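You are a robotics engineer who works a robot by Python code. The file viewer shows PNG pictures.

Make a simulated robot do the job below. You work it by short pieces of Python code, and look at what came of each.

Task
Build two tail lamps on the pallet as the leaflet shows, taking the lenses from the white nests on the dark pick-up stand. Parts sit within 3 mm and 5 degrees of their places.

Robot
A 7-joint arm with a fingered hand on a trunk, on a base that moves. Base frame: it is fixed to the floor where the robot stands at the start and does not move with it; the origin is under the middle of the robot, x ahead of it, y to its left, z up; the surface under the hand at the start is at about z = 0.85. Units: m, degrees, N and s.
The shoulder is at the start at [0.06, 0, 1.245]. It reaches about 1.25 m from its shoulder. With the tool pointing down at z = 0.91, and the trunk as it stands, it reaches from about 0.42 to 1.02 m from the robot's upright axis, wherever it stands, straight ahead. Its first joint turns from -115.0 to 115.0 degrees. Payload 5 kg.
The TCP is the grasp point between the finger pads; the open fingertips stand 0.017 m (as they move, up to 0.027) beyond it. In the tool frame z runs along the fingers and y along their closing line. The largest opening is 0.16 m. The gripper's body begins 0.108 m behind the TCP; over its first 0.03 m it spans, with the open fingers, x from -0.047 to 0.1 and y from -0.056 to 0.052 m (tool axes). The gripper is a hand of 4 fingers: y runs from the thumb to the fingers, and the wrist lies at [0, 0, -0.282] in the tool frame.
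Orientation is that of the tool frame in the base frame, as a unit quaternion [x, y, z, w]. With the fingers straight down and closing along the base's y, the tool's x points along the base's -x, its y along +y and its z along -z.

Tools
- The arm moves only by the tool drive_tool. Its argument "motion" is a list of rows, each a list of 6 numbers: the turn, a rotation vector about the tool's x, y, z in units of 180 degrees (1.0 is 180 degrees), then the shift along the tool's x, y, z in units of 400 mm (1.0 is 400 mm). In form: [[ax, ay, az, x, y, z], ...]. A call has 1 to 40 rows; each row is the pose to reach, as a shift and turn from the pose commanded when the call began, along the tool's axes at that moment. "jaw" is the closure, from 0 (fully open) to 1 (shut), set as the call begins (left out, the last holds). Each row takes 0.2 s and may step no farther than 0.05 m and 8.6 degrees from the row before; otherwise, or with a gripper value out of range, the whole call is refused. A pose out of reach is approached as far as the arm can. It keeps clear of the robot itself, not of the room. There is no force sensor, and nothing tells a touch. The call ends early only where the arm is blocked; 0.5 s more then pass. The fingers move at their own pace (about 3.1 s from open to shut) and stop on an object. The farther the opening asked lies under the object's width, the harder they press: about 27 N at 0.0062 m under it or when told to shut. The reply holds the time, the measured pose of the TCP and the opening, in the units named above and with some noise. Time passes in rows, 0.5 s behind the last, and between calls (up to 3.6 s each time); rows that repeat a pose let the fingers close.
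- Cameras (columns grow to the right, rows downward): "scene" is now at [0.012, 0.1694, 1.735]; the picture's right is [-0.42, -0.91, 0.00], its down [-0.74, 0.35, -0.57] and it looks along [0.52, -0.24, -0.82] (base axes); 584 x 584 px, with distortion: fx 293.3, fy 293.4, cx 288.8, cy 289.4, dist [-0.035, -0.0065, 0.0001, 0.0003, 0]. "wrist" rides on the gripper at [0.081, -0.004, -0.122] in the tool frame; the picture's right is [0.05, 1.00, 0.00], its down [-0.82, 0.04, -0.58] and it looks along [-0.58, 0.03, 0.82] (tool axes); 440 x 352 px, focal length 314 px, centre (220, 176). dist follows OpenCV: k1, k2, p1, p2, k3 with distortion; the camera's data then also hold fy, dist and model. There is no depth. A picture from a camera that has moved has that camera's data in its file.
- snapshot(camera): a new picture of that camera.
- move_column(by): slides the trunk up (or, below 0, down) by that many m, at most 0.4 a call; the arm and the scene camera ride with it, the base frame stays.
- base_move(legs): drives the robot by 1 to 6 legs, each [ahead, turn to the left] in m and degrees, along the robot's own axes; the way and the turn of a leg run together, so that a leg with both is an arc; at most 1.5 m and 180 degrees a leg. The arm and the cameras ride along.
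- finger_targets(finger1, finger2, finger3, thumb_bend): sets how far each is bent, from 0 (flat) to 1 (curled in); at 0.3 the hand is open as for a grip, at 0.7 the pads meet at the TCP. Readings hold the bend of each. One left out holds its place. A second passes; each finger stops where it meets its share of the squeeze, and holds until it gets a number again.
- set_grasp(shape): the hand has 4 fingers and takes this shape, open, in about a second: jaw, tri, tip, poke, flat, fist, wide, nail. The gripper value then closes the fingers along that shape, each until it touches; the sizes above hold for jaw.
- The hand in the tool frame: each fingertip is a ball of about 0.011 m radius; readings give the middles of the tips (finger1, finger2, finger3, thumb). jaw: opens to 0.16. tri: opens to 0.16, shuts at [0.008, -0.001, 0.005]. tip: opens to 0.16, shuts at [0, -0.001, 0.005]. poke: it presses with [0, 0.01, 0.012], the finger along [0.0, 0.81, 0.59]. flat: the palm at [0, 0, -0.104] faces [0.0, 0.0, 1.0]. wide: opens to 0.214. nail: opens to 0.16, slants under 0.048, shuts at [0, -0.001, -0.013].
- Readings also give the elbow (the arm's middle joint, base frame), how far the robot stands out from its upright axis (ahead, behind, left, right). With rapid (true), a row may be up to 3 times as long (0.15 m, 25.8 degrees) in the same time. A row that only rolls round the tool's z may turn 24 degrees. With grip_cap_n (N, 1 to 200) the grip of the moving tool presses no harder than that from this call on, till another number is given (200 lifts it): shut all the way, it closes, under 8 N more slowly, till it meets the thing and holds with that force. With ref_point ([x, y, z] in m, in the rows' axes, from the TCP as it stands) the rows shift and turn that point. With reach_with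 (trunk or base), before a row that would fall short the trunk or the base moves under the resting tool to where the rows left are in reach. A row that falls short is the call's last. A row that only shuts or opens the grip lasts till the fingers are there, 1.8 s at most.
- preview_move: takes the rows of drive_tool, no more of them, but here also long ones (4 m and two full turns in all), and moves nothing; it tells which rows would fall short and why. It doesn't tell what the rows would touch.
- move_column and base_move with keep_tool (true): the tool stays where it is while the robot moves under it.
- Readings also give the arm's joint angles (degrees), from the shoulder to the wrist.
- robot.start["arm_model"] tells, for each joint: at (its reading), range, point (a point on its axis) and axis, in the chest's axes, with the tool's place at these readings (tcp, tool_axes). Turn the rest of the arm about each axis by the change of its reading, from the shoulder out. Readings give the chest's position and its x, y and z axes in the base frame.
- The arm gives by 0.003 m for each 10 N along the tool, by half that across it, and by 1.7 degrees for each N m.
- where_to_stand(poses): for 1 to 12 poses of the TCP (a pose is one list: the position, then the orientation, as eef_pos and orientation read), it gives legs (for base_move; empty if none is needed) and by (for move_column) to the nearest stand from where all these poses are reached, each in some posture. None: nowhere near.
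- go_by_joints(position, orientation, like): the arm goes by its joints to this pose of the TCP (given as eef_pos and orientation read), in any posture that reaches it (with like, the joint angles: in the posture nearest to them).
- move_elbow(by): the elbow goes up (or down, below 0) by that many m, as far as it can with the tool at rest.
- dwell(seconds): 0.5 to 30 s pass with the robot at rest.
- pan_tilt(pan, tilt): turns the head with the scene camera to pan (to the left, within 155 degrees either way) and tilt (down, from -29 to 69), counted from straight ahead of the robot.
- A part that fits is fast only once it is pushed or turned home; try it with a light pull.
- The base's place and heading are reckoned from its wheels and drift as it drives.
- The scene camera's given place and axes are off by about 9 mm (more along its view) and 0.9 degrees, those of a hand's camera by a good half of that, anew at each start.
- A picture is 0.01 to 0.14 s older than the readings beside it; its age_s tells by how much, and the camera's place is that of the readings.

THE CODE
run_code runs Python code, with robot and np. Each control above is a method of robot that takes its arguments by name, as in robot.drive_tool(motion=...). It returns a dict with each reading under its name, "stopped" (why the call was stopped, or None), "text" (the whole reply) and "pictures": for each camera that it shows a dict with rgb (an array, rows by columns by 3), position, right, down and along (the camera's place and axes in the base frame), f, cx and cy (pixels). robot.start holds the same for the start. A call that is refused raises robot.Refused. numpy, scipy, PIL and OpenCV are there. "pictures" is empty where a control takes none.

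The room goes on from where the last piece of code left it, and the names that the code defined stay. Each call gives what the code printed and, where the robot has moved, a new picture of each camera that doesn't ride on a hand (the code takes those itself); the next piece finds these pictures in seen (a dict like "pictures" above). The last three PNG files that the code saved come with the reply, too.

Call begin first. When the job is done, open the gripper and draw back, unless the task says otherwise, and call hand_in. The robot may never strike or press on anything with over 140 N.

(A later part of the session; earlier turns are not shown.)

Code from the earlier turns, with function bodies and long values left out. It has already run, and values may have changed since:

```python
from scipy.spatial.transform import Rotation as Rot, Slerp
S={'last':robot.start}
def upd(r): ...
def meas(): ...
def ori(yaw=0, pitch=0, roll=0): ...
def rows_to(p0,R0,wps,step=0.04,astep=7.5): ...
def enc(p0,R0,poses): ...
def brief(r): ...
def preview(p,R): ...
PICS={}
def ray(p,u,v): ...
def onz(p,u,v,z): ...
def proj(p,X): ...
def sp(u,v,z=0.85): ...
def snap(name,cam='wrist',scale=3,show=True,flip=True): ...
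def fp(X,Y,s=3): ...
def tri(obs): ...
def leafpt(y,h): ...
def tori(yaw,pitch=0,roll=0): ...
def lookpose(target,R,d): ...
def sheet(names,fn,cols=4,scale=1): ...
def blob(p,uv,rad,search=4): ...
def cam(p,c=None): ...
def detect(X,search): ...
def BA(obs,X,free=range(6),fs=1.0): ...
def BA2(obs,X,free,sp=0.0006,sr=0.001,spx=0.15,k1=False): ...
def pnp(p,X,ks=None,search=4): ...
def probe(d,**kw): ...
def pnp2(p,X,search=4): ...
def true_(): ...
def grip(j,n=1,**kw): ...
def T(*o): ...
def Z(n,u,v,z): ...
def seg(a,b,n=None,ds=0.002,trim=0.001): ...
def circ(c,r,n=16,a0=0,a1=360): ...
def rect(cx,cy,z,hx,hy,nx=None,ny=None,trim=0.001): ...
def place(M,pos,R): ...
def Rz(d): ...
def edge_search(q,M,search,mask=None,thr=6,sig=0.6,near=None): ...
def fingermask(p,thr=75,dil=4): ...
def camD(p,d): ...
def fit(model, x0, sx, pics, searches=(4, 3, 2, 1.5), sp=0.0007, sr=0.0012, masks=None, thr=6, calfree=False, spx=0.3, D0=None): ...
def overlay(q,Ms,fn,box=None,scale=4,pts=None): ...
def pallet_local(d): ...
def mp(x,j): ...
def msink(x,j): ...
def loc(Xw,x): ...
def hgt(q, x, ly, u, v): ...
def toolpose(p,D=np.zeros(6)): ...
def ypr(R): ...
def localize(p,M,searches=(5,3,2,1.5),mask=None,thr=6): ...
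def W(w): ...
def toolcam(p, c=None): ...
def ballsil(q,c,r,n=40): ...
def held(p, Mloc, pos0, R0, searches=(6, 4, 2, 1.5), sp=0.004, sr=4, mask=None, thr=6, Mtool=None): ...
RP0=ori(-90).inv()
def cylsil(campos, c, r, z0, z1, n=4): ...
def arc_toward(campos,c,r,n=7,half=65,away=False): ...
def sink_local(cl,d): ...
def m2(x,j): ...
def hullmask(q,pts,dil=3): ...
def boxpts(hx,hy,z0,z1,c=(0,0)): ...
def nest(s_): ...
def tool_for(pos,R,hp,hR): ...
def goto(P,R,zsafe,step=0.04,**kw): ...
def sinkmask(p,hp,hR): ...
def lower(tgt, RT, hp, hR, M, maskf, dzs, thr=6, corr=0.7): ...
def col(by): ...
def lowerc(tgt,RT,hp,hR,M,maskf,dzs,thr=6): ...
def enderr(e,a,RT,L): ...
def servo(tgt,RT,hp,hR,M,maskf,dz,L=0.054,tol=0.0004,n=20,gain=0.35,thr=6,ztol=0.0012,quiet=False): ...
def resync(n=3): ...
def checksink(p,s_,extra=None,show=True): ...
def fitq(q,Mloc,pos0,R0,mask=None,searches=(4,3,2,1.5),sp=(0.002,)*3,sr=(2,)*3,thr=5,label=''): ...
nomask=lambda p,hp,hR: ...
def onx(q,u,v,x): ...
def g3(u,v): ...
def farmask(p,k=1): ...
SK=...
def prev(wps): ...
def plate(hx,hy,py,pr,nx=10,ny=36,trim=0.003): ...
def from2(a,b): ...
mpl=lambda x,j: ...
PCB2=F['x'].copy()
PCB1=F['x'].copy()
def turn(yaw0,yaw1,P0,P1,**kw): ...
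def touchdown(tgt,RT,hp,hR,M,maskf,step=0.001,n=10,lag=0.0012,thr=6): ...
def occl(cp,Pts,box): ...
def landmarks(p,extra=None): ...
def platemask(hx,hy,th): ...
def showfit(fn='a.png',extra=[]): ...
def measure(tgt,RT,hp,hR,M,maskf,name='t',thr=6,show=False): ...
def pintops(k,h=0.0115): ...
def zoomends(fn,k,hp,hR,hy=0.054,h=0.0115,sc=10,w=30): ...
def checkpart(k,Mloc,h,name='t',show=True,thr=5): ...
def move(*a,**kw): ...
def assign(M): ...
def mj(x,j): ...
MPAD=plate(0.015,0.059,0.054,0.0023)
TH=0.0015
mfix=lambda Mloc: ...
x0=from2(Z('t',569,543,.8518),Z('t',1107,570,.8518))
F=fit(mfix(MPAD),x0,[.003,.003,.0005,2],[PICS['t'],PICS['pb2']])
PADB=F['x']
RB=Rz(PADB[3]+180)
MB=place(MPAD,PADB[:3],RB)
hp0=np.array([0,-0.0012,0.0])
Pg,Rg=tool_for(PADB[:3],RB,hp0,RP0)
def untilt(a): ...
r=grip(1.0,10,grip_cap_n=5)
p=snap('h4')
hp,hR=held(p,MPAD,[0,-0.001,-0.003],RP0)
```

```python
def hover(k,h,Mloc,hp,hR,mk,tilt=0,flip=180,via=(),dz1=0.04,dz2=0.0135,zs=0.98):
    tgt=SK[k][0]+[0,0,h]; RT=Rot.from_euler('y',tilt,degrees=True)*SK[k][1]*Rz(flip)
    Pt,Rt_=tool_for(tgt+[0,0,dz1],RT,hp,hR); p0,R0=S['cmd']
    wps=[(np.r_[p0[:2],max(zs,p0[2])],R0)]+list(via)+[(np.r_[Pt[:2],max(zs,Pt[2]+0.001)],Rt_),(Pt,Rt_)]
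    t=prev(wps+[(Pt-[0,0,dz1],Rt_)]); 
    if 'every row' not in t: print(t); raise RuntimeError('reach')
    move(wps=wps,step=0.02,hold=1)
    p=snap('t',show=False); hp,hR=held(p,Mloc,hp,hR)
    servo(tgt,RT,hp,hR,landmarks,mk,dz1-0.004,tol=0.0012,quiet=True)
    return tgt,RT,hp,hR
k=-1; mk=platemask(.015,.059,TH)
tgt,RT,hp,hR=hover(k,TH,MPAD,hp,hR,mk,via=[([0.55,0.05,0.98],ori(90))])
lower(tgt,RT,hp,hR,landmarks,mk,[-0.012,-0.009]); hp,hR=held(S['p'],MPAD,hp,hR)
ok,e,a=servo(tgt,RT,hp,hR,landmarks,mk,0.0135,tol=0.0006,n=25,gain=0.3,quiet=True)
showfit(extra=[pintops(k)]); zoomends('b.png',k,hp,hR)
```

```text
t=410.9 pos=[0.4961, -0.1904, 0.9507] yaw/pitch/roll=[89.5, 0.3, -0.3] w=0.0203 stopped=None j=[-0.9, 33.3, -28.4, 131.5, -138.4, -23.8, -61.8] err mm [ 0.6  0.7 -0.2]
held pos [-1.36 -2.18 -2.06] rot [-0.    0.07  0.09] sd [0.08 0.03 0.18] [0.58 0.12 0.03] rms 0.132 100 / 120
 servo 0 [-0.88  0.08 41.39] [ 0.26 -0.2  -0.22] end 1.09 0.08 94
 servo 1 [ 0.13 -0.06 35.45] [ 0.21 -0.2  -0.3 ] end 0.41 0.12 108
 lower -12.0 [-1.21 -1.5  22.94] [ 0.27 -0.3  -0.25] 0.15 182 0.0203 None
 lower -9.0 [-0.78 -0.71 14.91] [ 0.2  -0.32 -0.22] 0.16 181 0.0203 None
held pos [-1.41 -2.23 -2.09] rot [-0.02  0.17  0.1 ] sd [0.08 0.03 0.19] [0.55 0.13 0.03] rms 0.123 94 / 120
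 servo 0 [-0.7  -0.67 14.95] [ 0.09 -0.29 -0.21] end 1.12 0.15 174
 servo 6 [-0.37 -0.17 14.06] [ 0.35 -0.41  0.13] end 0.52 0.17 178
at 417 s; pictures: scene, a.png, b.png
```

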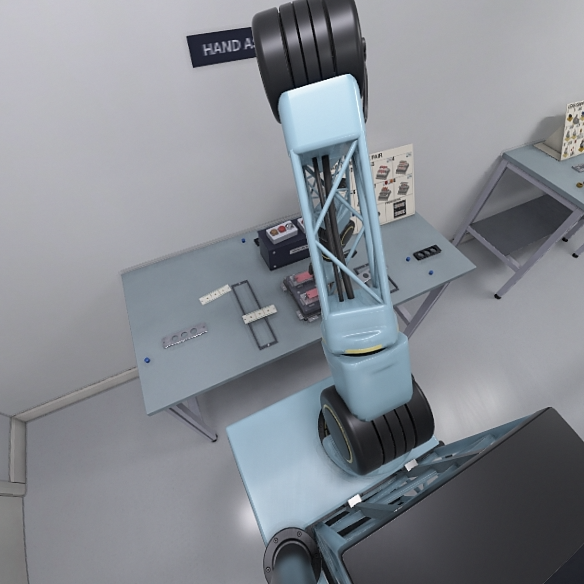

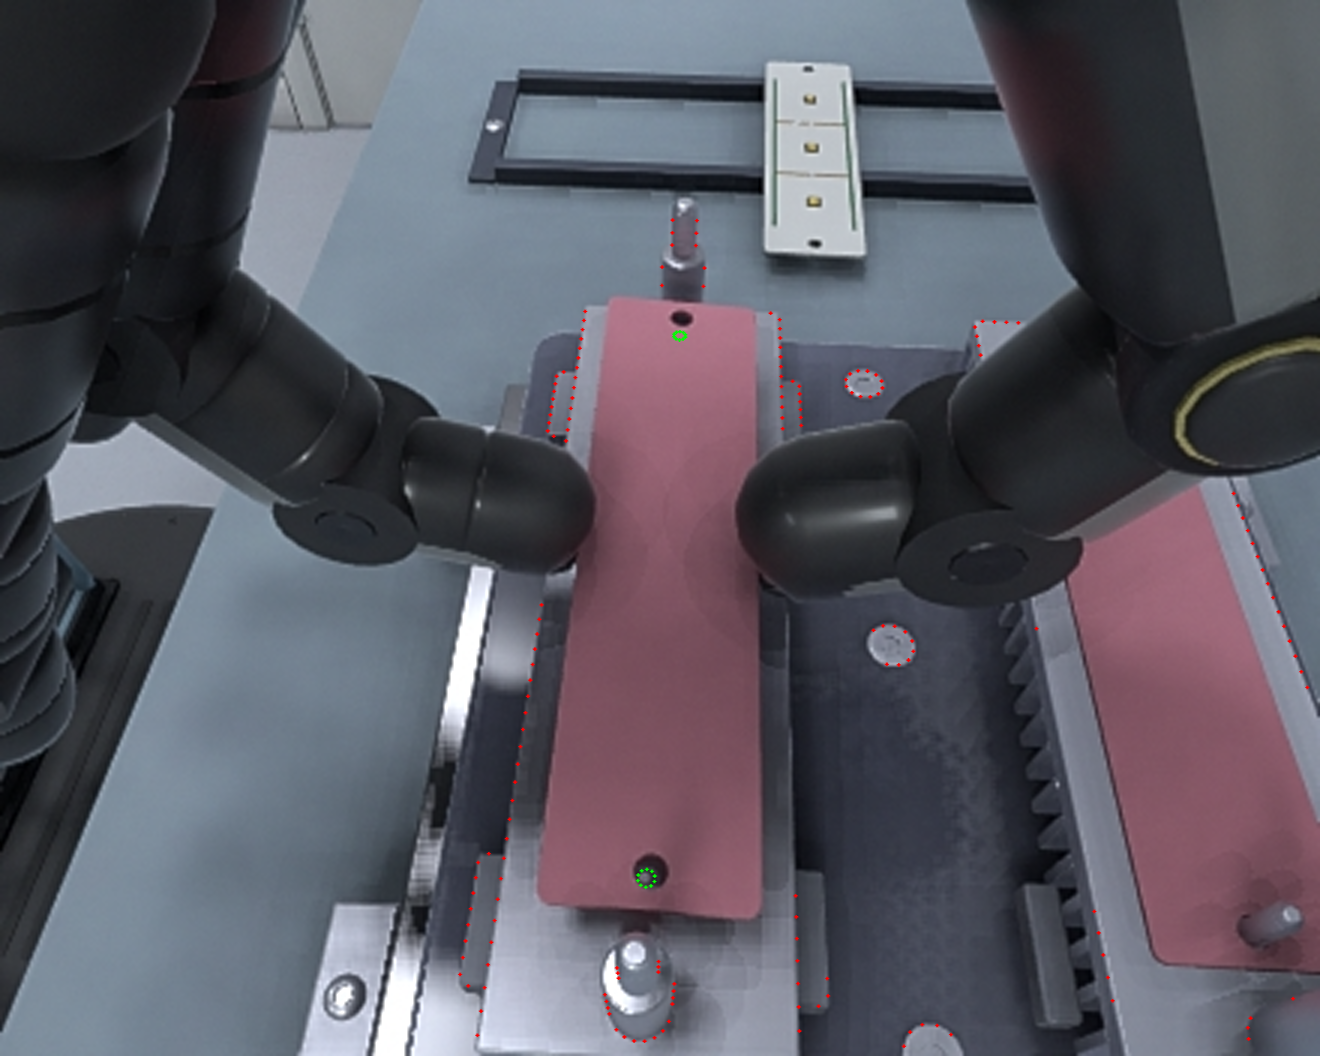

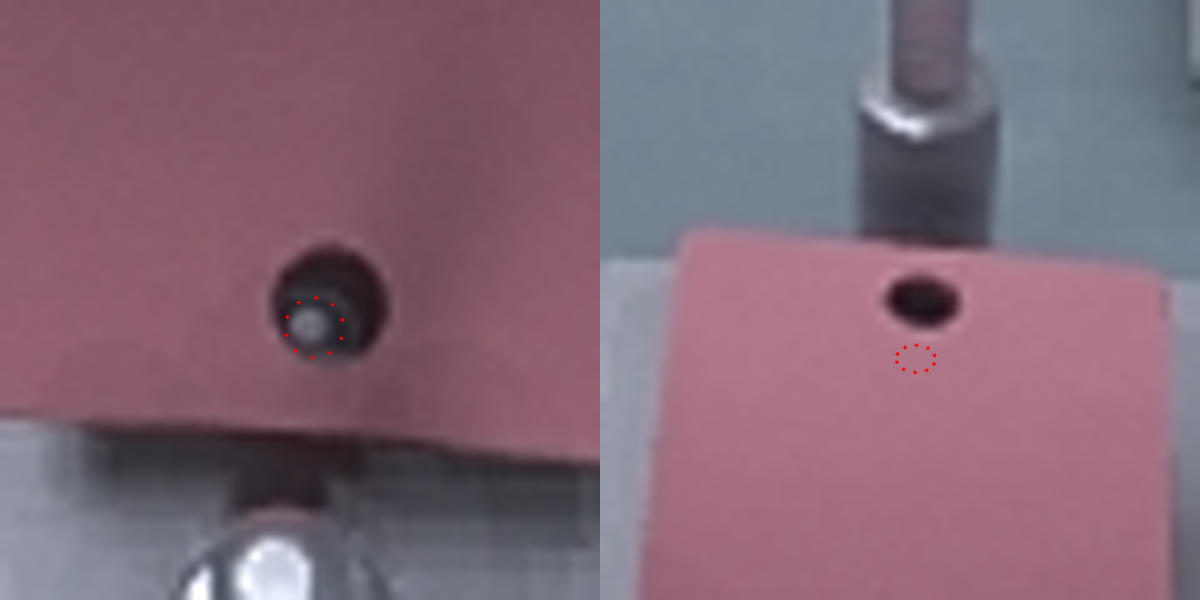

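```python
import io, contextlib
def quiet(f,*a,**k):
    with contextlib.redirect_stdout(io.StringIO()): return f(*a,**k)
S['track']=None
def measure(tgt,RT,hp,hR,M,maskf,name='t',thr=6,show=False):
    p=snap(name,show=show)
    if S['track'] is not None:
        hp,hR=S['track'](p,*S['held']); S['held']=(hp,hR)
    m=fingermask(p)|maskf(p,hp,hR); Mw=M(p) if callable(M) else M
    F=localize(p,Mw,mask=m,thr=thr); t,Rt=toolpose(p,F['D'][0]); S['F']=F; S['p']=p; S['M']=Mw; S['true']=(t,Rt)
    return t+Rt.apply(hp)-tgt,(Rt*hR*RT.inv()).as_rotvec(),F
def hs(): return f"held {np.round(S['held'][0]*1e3,2)} {np.round(np.degrees((S['held'][1]*RP0.inv()).as_rotvec()),2)}"
def tracker(Mloc,**kw): return lambda p,hp,hR: quiet(held,p,Mloc,hp,hR,searches=(4,2.5,1.5),**kw)
S['held']=(hp,hR); S['track']=tracker(MPAD)
ok,e,a=servo(tgt,RT,hp,hR,landmarks,mk,0.0135,tol=0.0006,n=25,gain=0.3,quiet=True); print(hs())
if ok:
    for d in (-0.003,-0.003):
        lowerc(tgt,RT,hp,hR,landmarks,mk,[d]); print(hs())
    zoomends('b.png',k,*S['held'])
```

```text
servo 0 [ 0.45 -0.1  14.11] [0.5  3.77 0.21] end 0.66 0.16 180
 servo 6 [-0.26  0.3  13.96] [0.43 0.65 0.12] end 0.48 0.16 197
held [-1.36 -2.3  -2.  ] [-1.07  0.13  0.12]
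 col -3.0 [-0.29  0.35 10.8 ] [0.4 0.5 0.1] 0.2 162 0.0203 None
held [-1.45 -2.28 -1.93] [-0.96  0.11  0.1 ]
 col -3.0 [-0.03  0.25  7.51] [0.36 0.67 0.19] 0.18 165 0.0203 None
held [-1.54 -2.23 -1.86] [-1.09  0.17  0.04]
at 422 s; pictures: scene, b.png
```

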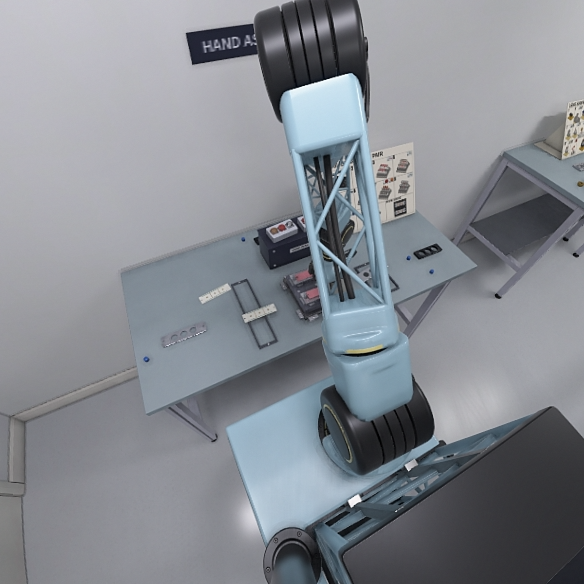

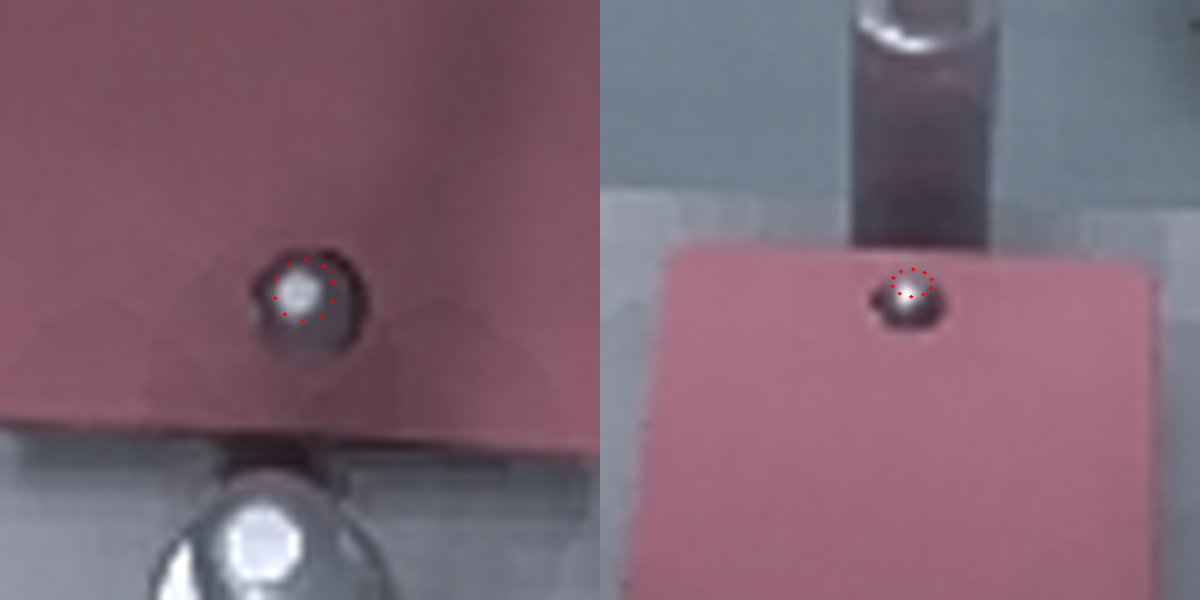

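```python
for d in (-0.003,-0.003):
    lowerc(tgt,RT,hp,hR,landmarks,mk,[d]); print(hs())
S['track']=None
r=grip(W(0.040),8); print(r['width'])
col(0.012); move(S['cmd'][0]+[0,0,0.04],step=0.01)
S['stack'][-1]=0.0015
checkpart(-1,MPAD,0.0015,'t2')
```

```text
col -3.0 [ 0.1  -0.2   4.25] [0.26 0.98 0.12] 0.16 175 0.0203 None
held [-1.41 -2.29 -2.18] [-1.32  0.26  0.12]
 col -3.0 [ 0.26 -0.26  1.1 ] [ 0.94  0.66 -0.04] 0.16 176 0.0203 None
held [-1.4  -2.16 -1.45] [-1.01 -0.34  0.29]
0.0391
t=427.9 pos=[0.4985, -0.1897, 0.9636] yaw/pitch/roll=[89.8, 0.6, -0.4] w=0.0391 stopped=None j=[-2.1, 32.0, -29.7, 131.3, -140.2, -25.3, -60.5] err mm [ 1.6 -0.6 -0.4]
lamp -1 dpos [-0.01 -0.41  1.  ] drot [-0.1  -0.79  0.13] rms 0.15 118 / 120
at 428 s; pictures: scene, t2.png
```

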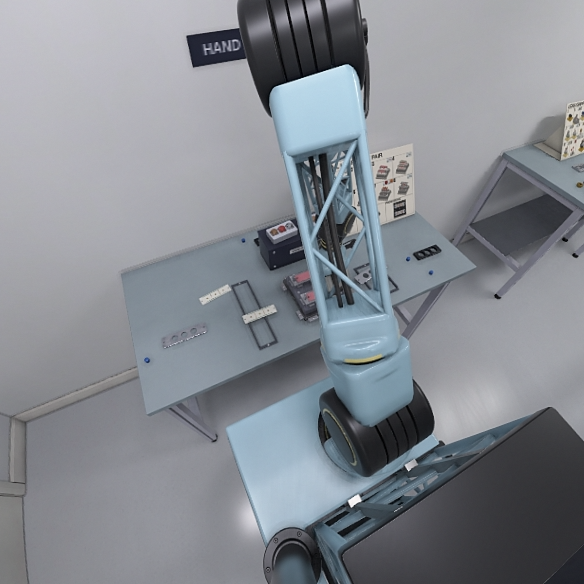

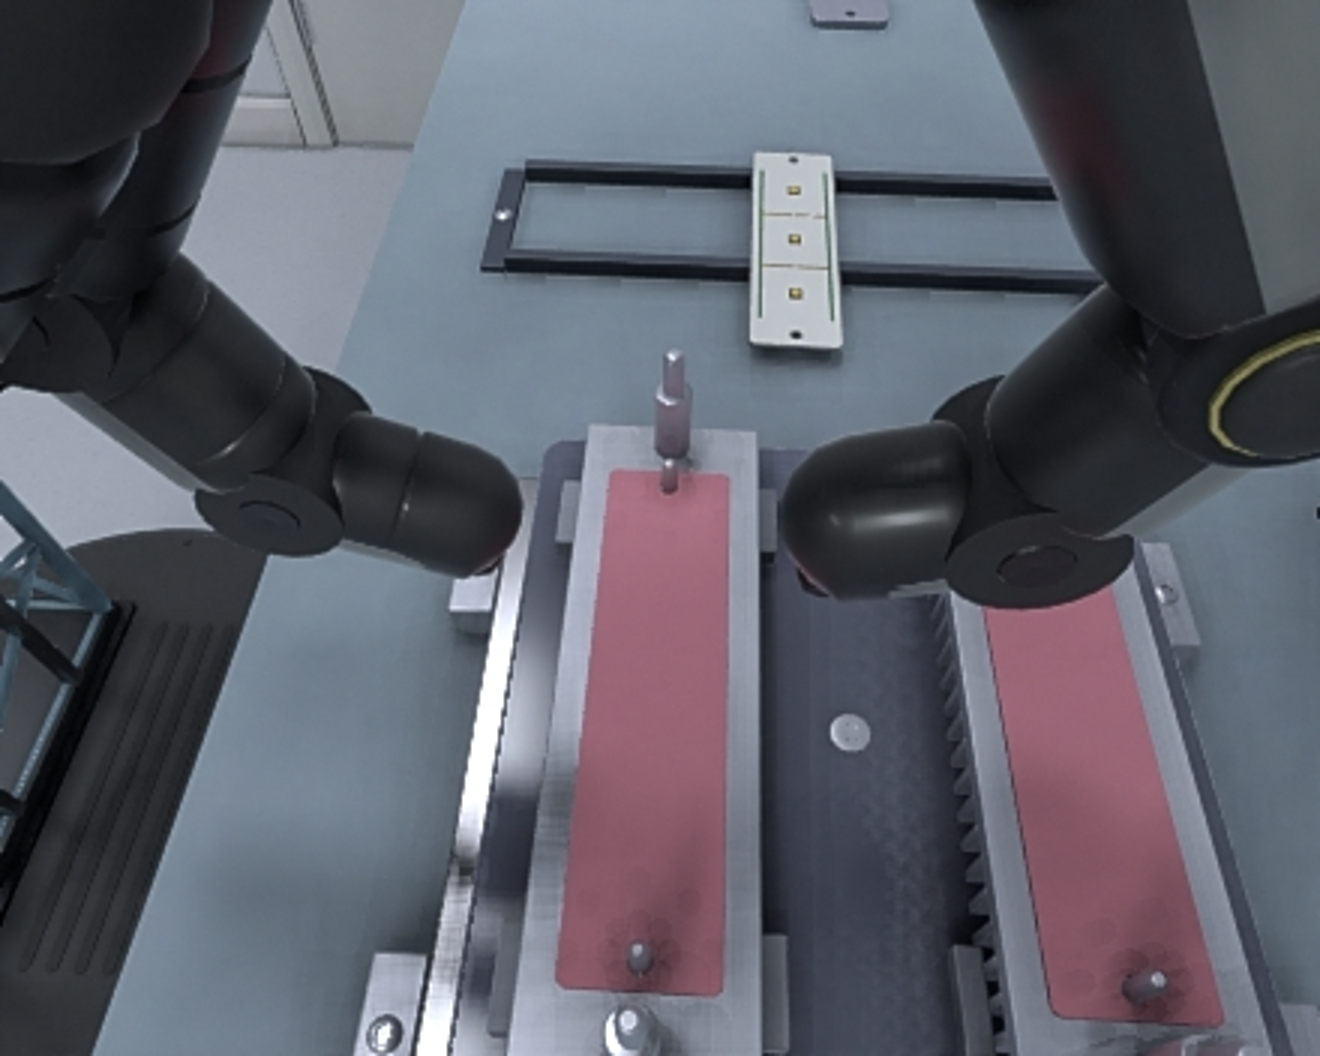

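```python
MPCB=plate(0.0168,0.059,0.054,0.002)
S['cmd']=(S['cmd'][0],Rot.from_euler('x',0.4,degrees=True)*S['cmd'][1])
def approach(x,Mloc,hp0,w,flip=180,dz=0.008,zs=0.98,via=(),tol=0.0008,off=(0,0,0)):
    RB=Rz(x[3]+flip); MB=place(Mloc,x[:3],RB); Pg,Rg=tool_for(x[:3],RB,hp0,RP0); p0,R0=S['cmd']
    wps=[(np.r_[p0[:2],max(zs,p0[2]+.001)],R0)]+list(via)+[(np.r_[Pg[:2],zs],Rg),(Pg+[0,0,0.03],Rg)]
    t=prev(wps+[(Pg,Rg)])
    if 'every row' not in t: print(t); raise RuntimeError('reach')
    move(wps=wps,step=0.03,hold=1,jaw=W(w))
    S['track']=None
    ok,e,a=servo(x[:3],RB,hp0,RP0,MB,nomask,0.02,tol=0.0015,quiet=True)
    if np.degrees(np.hypot(*a[:2]))>0.3: untilt(a)
    ok,e,a=servo(x[:3],RB,hp0,RP0,MB,nomask,dz,tol=tol,quiet=True)
    return RB,MB
hp0=np.array([0,-0.0015,0.0])
RB,MB=approach(PCB2,MPCB,hp0,0.043,dz=0.006); p=snap('t'); print(S['last']['fingertips'])
```

```text
t=431.0 pos=[0.5408, 0.03, 0.8895] yaw/pitch/roll=[88.5, -0.1, 0.2] w=0.0401 stopped=None j=[-22.7, 40.4, -21.6, 129.5, -131.4, -18.5, -39.8] err mm [-0.1 -1.7  0.2]
 servo 0 [ 0.19 -2.26 30.27] [-0.42  0.2   0.09] end 2.28 0.23 120
 servo 1 [ 5.000e-02 -2.000e-02  2.084e+01] [-0.43  0.18  0.03] end 0.08 0.22 120
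 servo 0 [ 0.05 -0.51 22.05] [-0.04  0.   -0.11] end 0.53 0.26 115
 servo 1 [-0.44 -0.39  6.92] [ 0.07  0.01 -0.14] end 0.69 0.22 88
[[0.0302, 0.1243, -0.0149], [-0.0005, 0.032, -0.011], [-0.0302, 0.1243, -0.0149], [0.0001, -0.0336, -0.0125]]
at 433 s; pictures: scene, t.png
```

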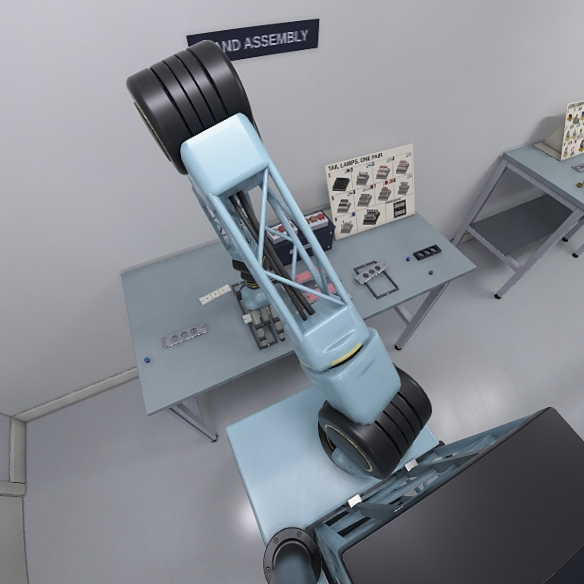

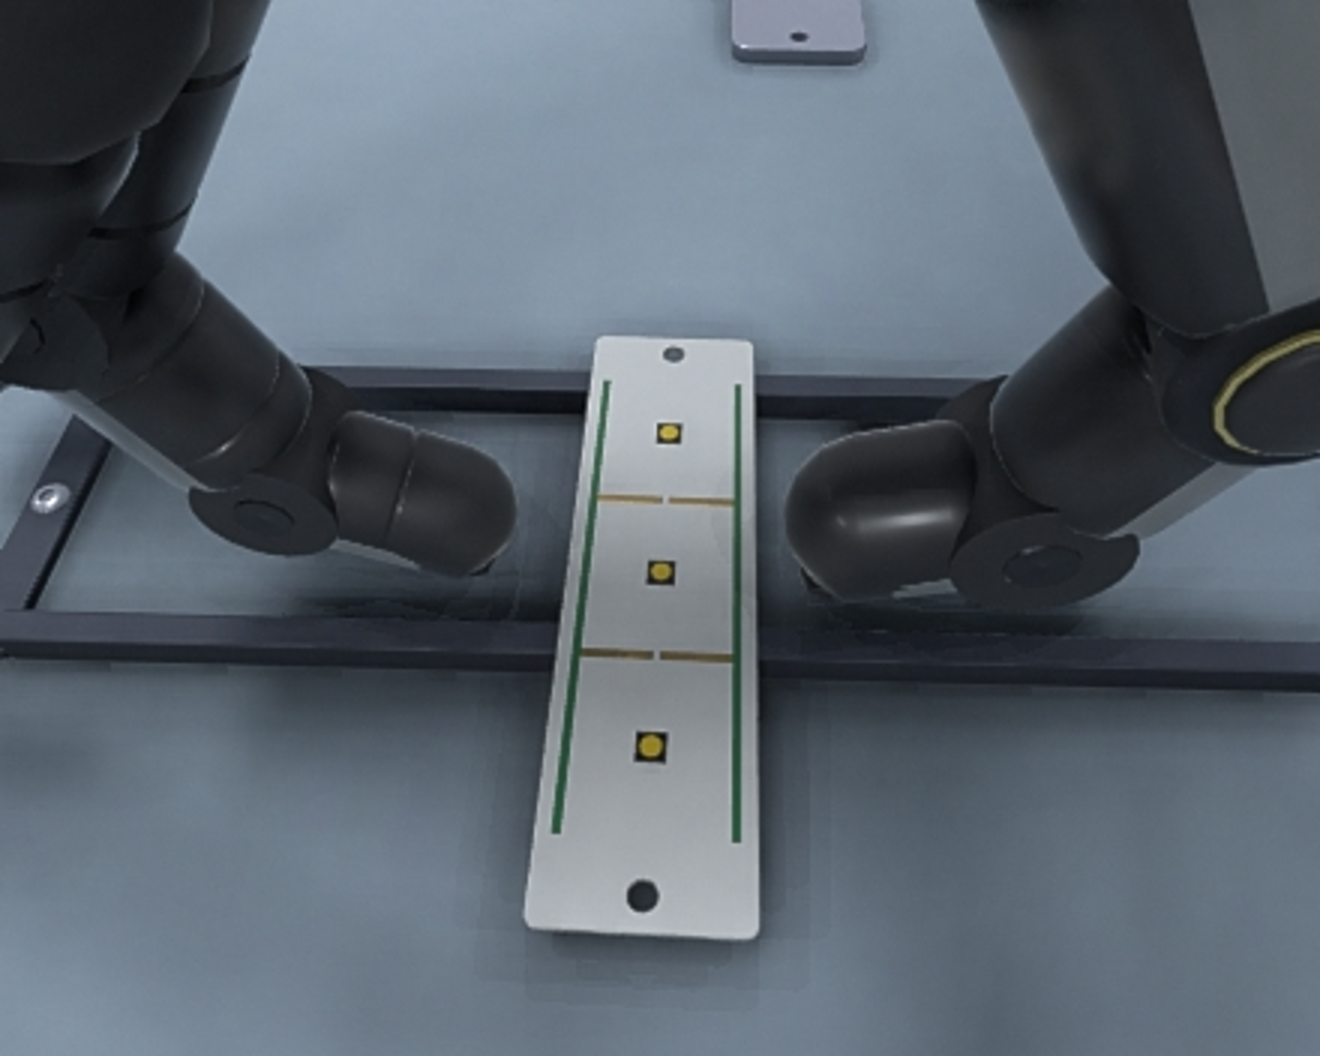

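```python
F=fit(mpl,[*PCB2[:4],.0166,.059,.054,.002],[.002,.002,.002,1,.002,.002,1e-6,.001],[PICS['t'],PICS['c12'],PICS['c10']],searches=(3,2,1.5)); print(F['x'],F['rms'])
MPCB=plate(F['x'][4],F['x'][5],0.054,F['x'][7]); MB=place(MPCB,PCB2[:3],RB)
lower(PCB2[:3],RB,hp0,RP0,MB,nomask,[-0.005])
ok,e,a=servo(PCB2[:3],RB,hp0,RP0,MB,nomask,-0.0028,tol=0.001,ztol=0.0005,n=10)
```

```text
[ 0.54246467  0.03197375  0.85987324 -1.44334876  0.01650551  0.0590065
  0.054       0.00211976] 0.09183984256440711
 lower -5.0 [-1.36  0.82  2.71] [ 0.25 -0.01 -0.01] 0.1 96 0.0401 None
 servo 0 [-1.36  0.81  2.75] [ 0.24 -0.01 -0.01] end 1.58 0.11 85
 servo 1 [ 0.03  0.41 -1.88] [ 0.25  0.07 -0.04] end 0.42 0.1 83
 servo 2 [ 1.15  0.17 -1.89] [ 0.25 -0.03 -0.04] end 1.21 0.1 84
 servo 3 [ 0.78 -0.7  -2.23] [ 0.24  0.05 -0.05] end 1.08 0.08 82
 servo 4 [ 0.77 -0.63 -2.15] [ 0.25  0.04 -0.05] end 1.03 0.09 92
 servo 5 [-0.05 -0.27 -3.25] [ 0.23 -0.04 -0.06] end 0.29 0.1 88
at 436 s; pictures: scene
```

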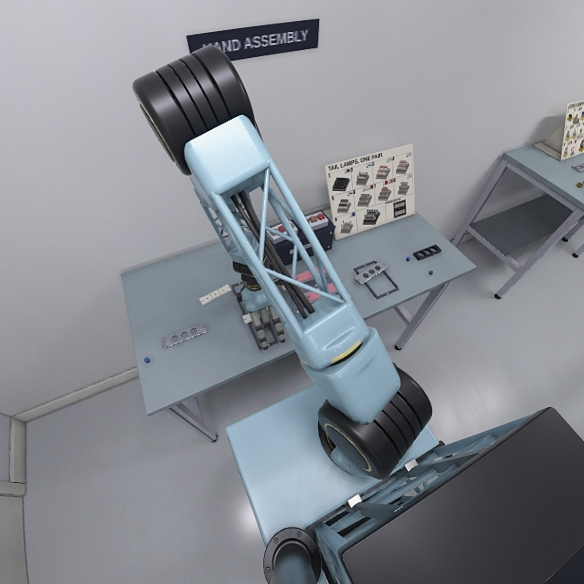

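```python
r=grip(1.0,10,grip_cap_n=5); print(r['width'],r['fingertips'])
p=snap('h3',show=False); hp,hR=held(p,MPCB,[0,-0.002,-0.003],RP0)
move(S['cmd'][0]+[0,0,0.016],step=0.008); print(S['last']['fingertips'])
p=snap('h4'); hp,hR=held(p,MPCB,hp,hR)
```

```text
0.0201 [[0.0304, 0.1042, -0.0005], [-0.0004, 0.0201, -0.0107], [-0.0298, 0.104, 0.0002], [0.0003, -0.0261, -0.0147]]
held pos [-0.23 -3.24 -2.64] rot [ 0.02 -0.06 -0.02] sd [0.07 0.03 0.17] [0.49 0.12 0.03] rms 0.098 78 / 120
t=440.1 pos=[0.5413, 0.0325, 0.8729] yaw/pitch/roll=[88.5, 0.4, 0.1] w=0.0201 stopped=None j=[-20.0, 41.8, -18.5, 129.3, -128.8, -16.2, -42.6] err mm [ 0.3 -1.3  0.7]
[[0.03, 0.1, 0.0015], [-0.0004, 0.0201, -0.0107], [-0.0303, 0.1003, 0.0028], [0.0003, -0.0261, -0.0147]]
held pos [-0.17 -3.23 -2.63] rot [ 0.04 -0.1  -0.02] sd [0.08 0.03 0.18] [0.49 0.13 0.03] rms 0.117 79 / 120
at 440 s; pictures: scene, h4.png
```

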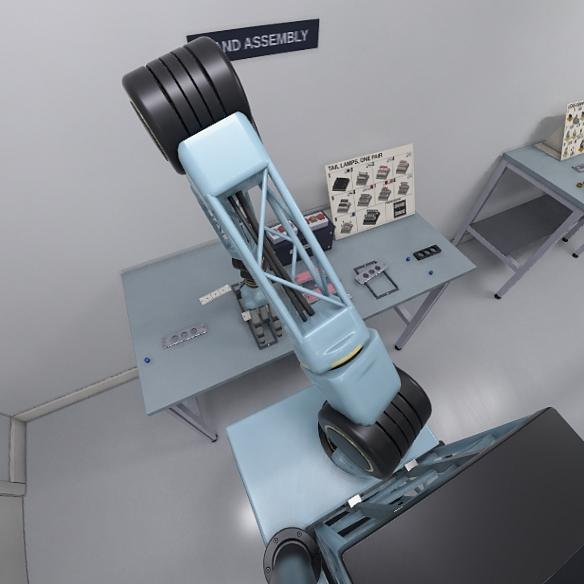

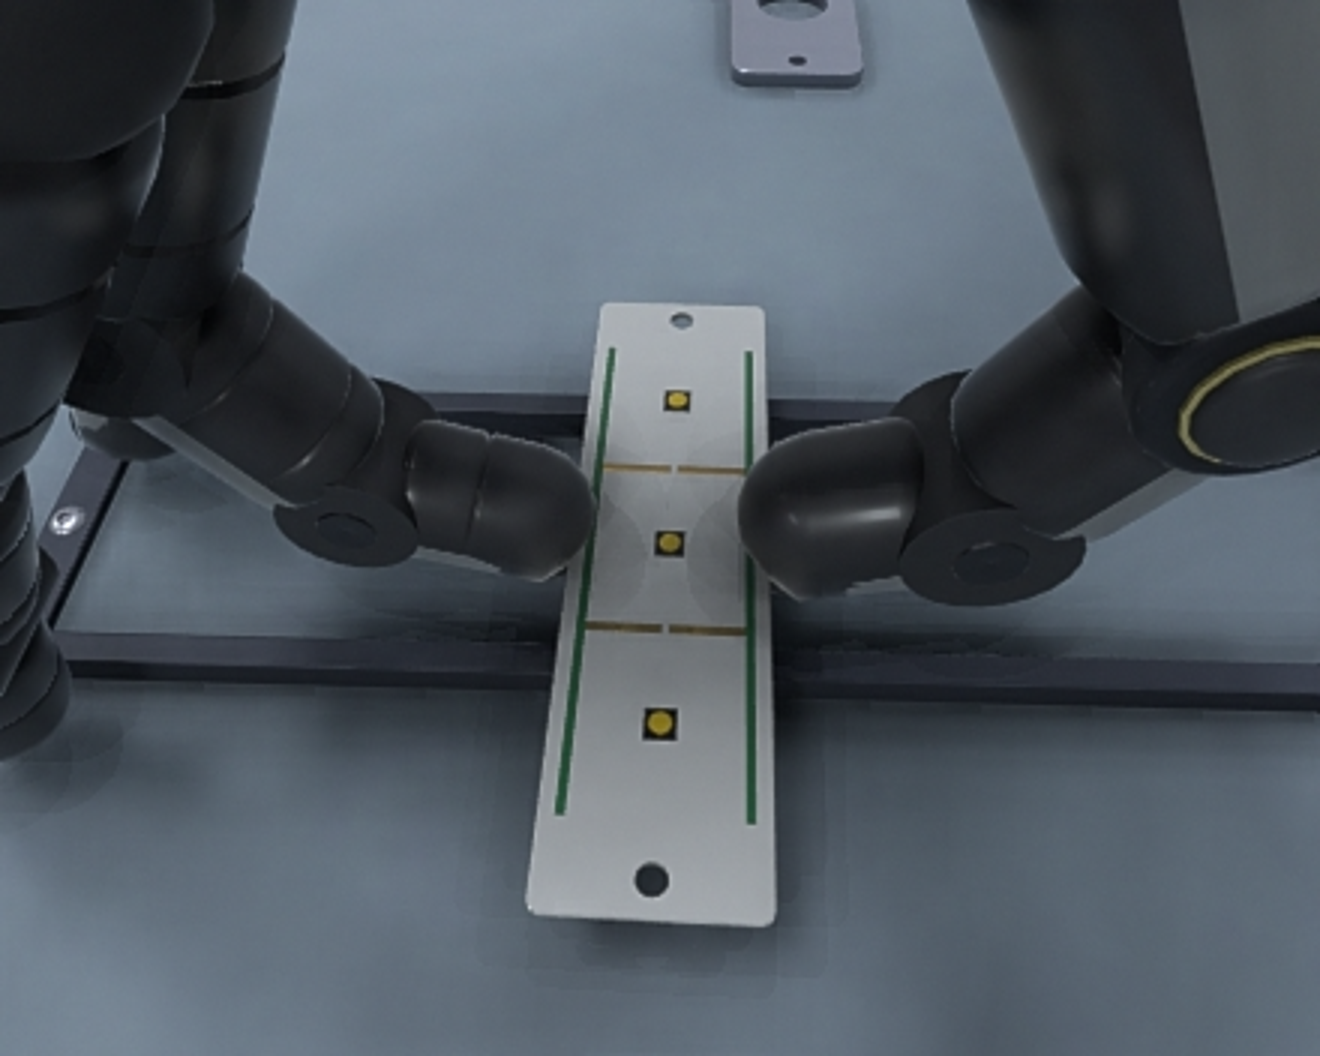

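```python
k=1; H=0.0031; mk=platemask(.0165,.059,0.0016)
def ready(k,H,Mloc,hp,hR,mk,tilt=0,via=(),dz=0.0115,tol=0.0005,flip=180):
    S['track']=None
    tgt,RT,hp,hR=hover(k,H,Mloc,hp,hR,mk,tilt=tilt,via=via,flip=flip)
    S['held']=(hp,hR); S['track']=tracker(Mloc)
    lower(tgt,RT,hp,hR,landmarks,mk,[-0.012,-(0.036-0.012-dz-0.002)])
    ok,e,a=servo(tgt,RT,hp,hR,landmarks,mk,dz,tol=tol,n=30,gain=0.3,quiet=True); print(ok,hs())
    return tgt,RT,ok
tgt,RT,ok=ready(k,H,MPCB,hp,hR,mk,tilt=7)
zoomends('b.png',k,*S['held'],h=0.011); print(S['last']['fingertips'])
```

```text
t=444.6 pos=[0.5827, -0.1928, 0.9517] yaw/pitch/roll=[89.6, 0.1, 6.7] w=0.0201 stopped=None j=[-10.3, 43.7, -37.1, 115.1, -143.9, -40.4, -49.9] err mm [ 0.7 -2.5 -0.6]
held pos [-0.18 -3.18 -2.58] rot [ 0.04 -0.19 -0.01] sd [0.07 0.03 0.16] [0.53 0.12 0.03] rms 0.15 99 / 120
 servo 0 [ 0.52 -2.48 38.42] [ 0.58 -0.14 -0.03] end 2.54 0.2 168
 servo 1 [ 3.000e-02 -4.400e-01  3.673e+01] [ 0.55 -0.2  -0.07] end 0.45 0.22 153
 lower -12.0 [-1.39 -0.43 23.97] [ 0.39 -0.36  0.08] 0.13 159 0.0201 None
 lower -10.5 [-1.2  -0.71 14.42] [ 0.36 -0.33  0.03] 0.18 196 0.0201 None
 servo 0 [-1.19 -0.76 14.46] [ 0.38 -0.26  0.04] end 1.44 0.17 185
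 servo 1 [-0.09 -0.44 11.56] [ 0.3  -0.13  0.1 ] end 0.48 0.18 195
True held [-0.25 -3.15 -2.63] [-0.18 -0.1  -0.06]
[[0.0303, 0.1002, 0.0016], [-0.0004, 0.0201, -0.0107], [-0.0303, 0.1003, 0.0028], [0.0003, -0.0261, -0.0147]]
at 448 s; pictures: scene, b.png
```

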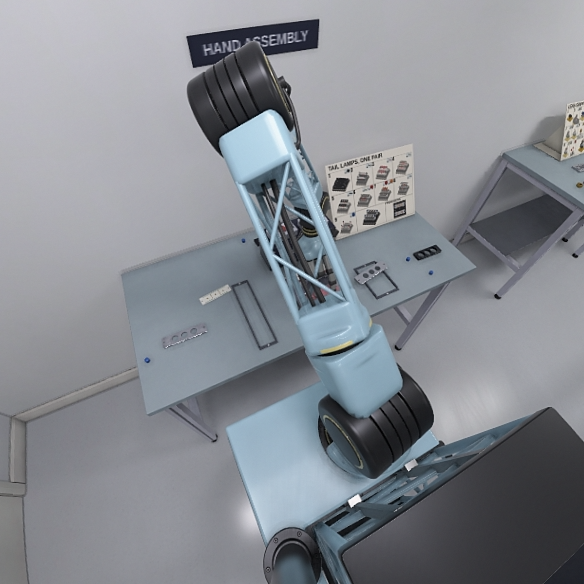

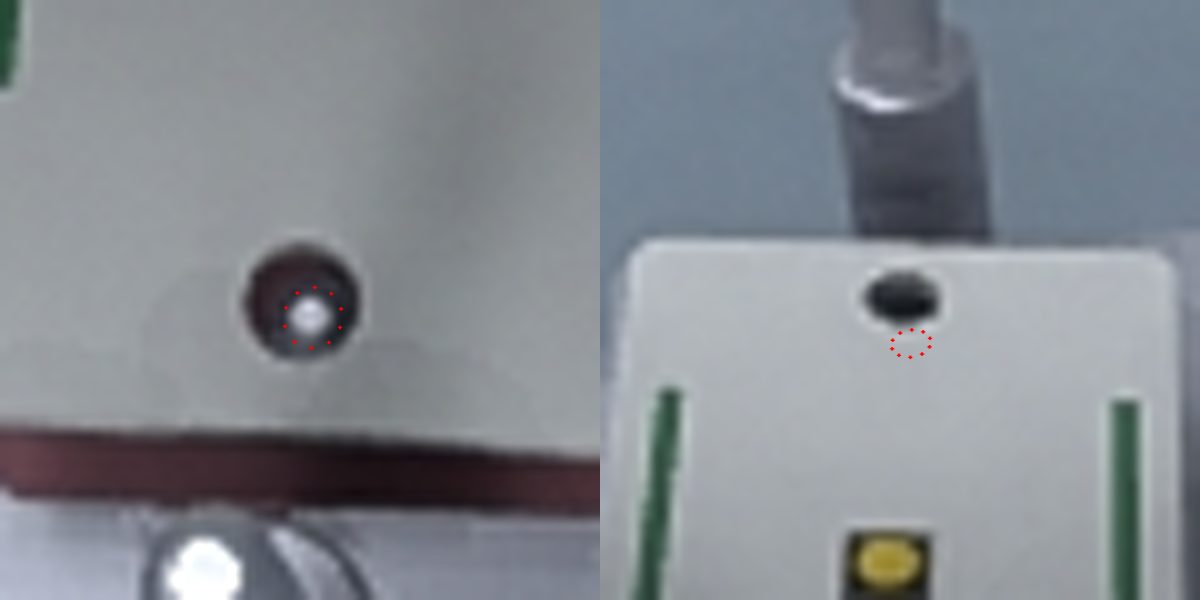

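```python
S['col']=0
def down(ds):
    for d in ds:
        lowerc(tgt,RT,*S['held'],landmarks,mk,[d]); S['col']+=d; print('   ',hs())
down([-0.003,-0.002,-0.002]); zoomends('b.png',k,*S['held'],h=0.011); print(S['last']['fingertips'])
```

```text
col -3.0 [ 0.32 -0.12  8.83] [ 0.19 -0.69  0.07] 0.18 227 0.0201 None
    held [-0.25 -3.15 -2.53] [ 0.31 -0.08 -0.04]
 col -2.0 [ 0.18 -0.32  6.36] [ 0.4  -0.51  0.05] 0.23 250 0.0201 None
    held [-0.25 -3.13 -2.54] [ 0.24 -0.09 -0.03]
 col -2.0 [-0.05 -0.07  4.29] [ 0.39 -0.41  0.06] 0.23 264 0.0201 None
    held [-0.3  -3.14 -2.49] [ 0.17 -0.13 -0.05]
[[0.0303, 0.1002, 0.0016], [-0.0004, 0.0201, -0.0107], [-0.0303, 0.1003, 0.0028], [0.0003, -0.0261, -0.0147]]
at 450 s; pictures: scene, b.png
```

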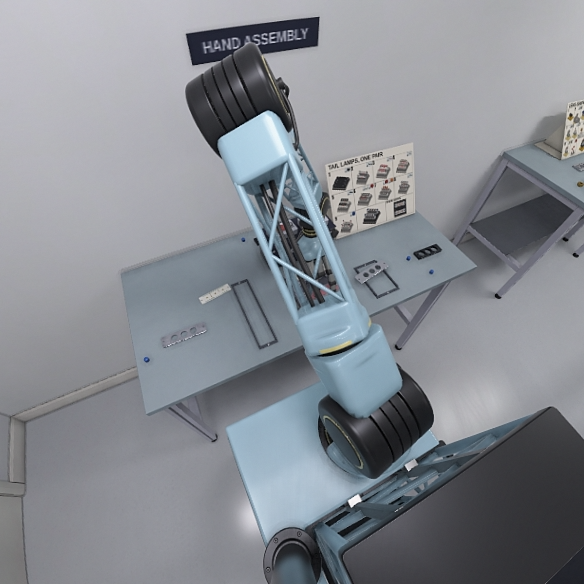

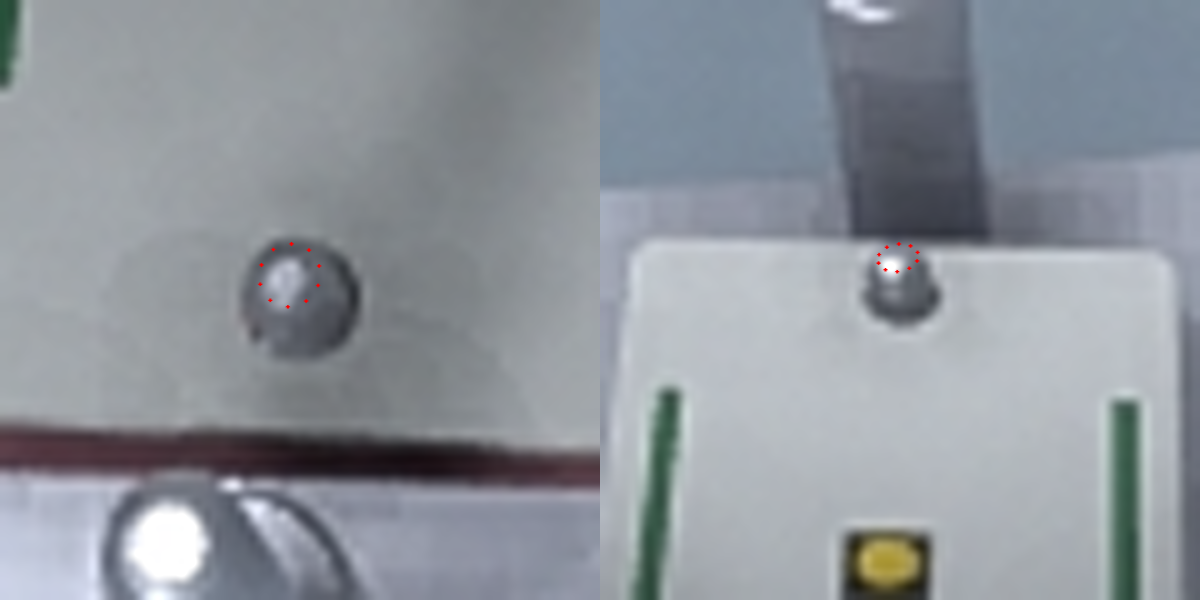

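```python
down([-0.001])
def release(w,up=0.04,n=8):
    S['track']=None
    r=grip(W(w),n); print(r['width'])
    if abs(S['col'])>1e-4: col(-S['col']); S['col']=0
    move(S['cmd'][0]+[0,0,up],step=0.01)
release(0.042); S['stack'][1]=0.0031; S['stackw'][1]=0.0165
checkpart(1,MPCB,H,'t2')
```

```text
col -1.0 [0.05 0.05 3.61] [ 0.28 -0.53  0.06] 0.2 248 0.0201 None
    held [-0.32 -3.14 -2.46] [ 0.21 -0.12 -0.04]
0.0404
t=455.7 pos=[0.584, -0.1881, 0.9649] yaw/pitch/roll=[89.5, 0.1, 6.5] w=0.0404 stopped=None j=[-11.8, 42.6, -38.8, 115.4, -144.2, -41.7, -49.5] err mm [ 0.9 -0.5 -0.3]
lamp 1 dpos [-0.17 -0.65 -0.06] drot [ 0.82 -1.04  0.06] rms 0.179 114 / 120
at 456 s; pictures: scene, t2.png
```

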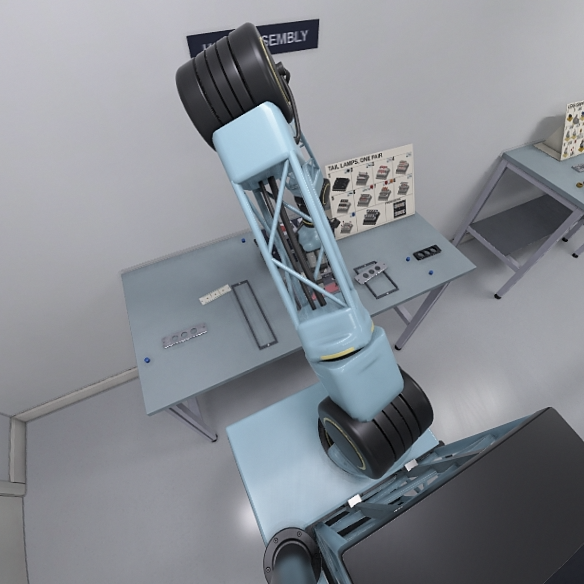

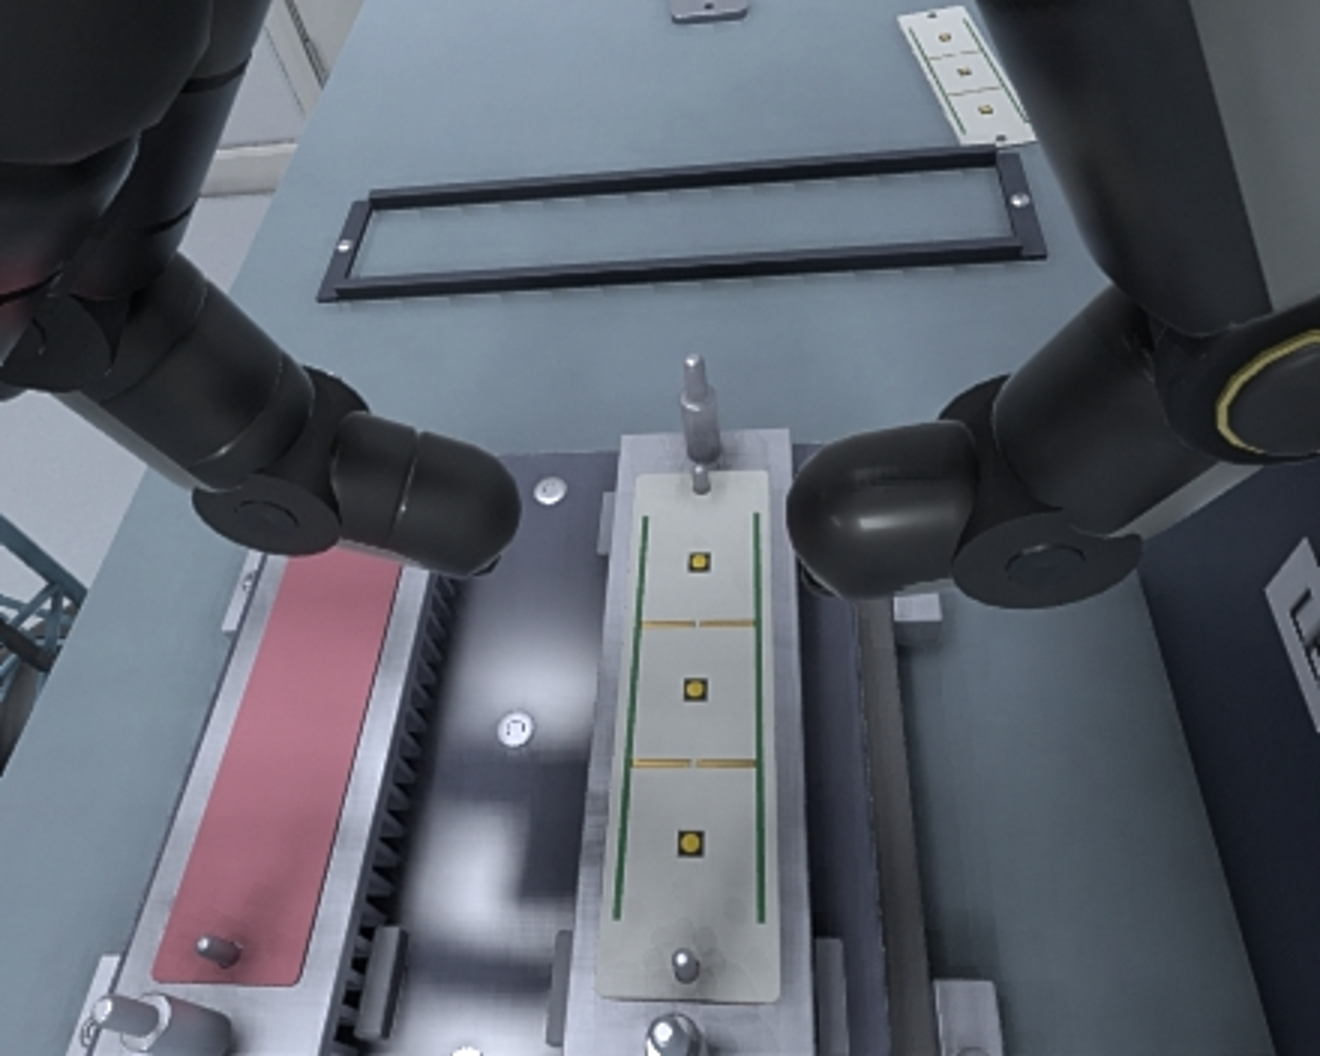

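```python
hp0=np.array([0.001,-0.002,0.0])
RB,MB=approach(PCB1,MPCB,hp0,0.043,dz=0.006,via=[([0.57,0.02,0.98],ori(95))]); 
lower(PCB1[:3],RB,hp0,RP0,MB,nomask,[-0.005])
e=touchdown(PCB1[:3],RB,hp0,RP0,MB,nomask,lag=0.0018); p=snap('t')
```

```text
t=459.8 pos=[0.6909, 0.1456, 0.8824] yaw/pitch/roll=[98.3, 0.3, -0.0] w=0.041 stopped=None j=[-35.1, 51.6, -29.4, 105.3, -136.9, -34.7, -29.8] err mm [-3.  -1.8  0.7]
 servo 0 [-3.65 -2.53 32.88] [ 0.2  -0.09 -0.16] end 4.58 0.1 120
 servo 2 [ 0.55 -0.75 21.14] [ 0.22 -0.05 -0.2 ] end 1.03 0.11 120
 servo 0 [ 0.55 -0.75 21.14] [ 0.22 -0.05 -0.2 ] end 1.03 0.11 120
 servo 6 [0.05 0.21 5.5 ] [ 0.13 -0.04 -0.23] end 0.36 0.11 116
 lower -5.0 [0.09 0.76 0.57] [ 0.13 -0.11 -0.22] 0.08 110 0.041 None
 down 1.0 [ 0.81  1.08 -0.7 ] [ 0.03 -0.01 -0.21] lag -0.29 [ 0.0323 -0.0114 -0.0339 -0.0131]
 down 2.0 [ 0.71  1.04 -1.42] [ 0.2  -0.11 -0.24] lag -0.01 [ 0.0322 -0.0121 -0.0339 -0.0131]
 down 3.0 [ 0.56  1.02 -2.09] [ 0.11 -0.03 -0.23] lag 0.32 [ 0.0322 -0.0121 -0.0339 -0.0131]
 down 4.0 [ 0.54  1.   -2.23] [ 0.11 -0.01 -0.23] lag 1.18 [ 0.0322 -0.0121 -0.0339 -0.0131]
 down 5.0 [ 0.46  1.   -2.34] [ 0.13 -0.01 -0.2 ] lag 2.06 [ 0.0322 -0.0121 -0.0339 -0.0131]
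at 467 s; pictures: scene, t.png
```

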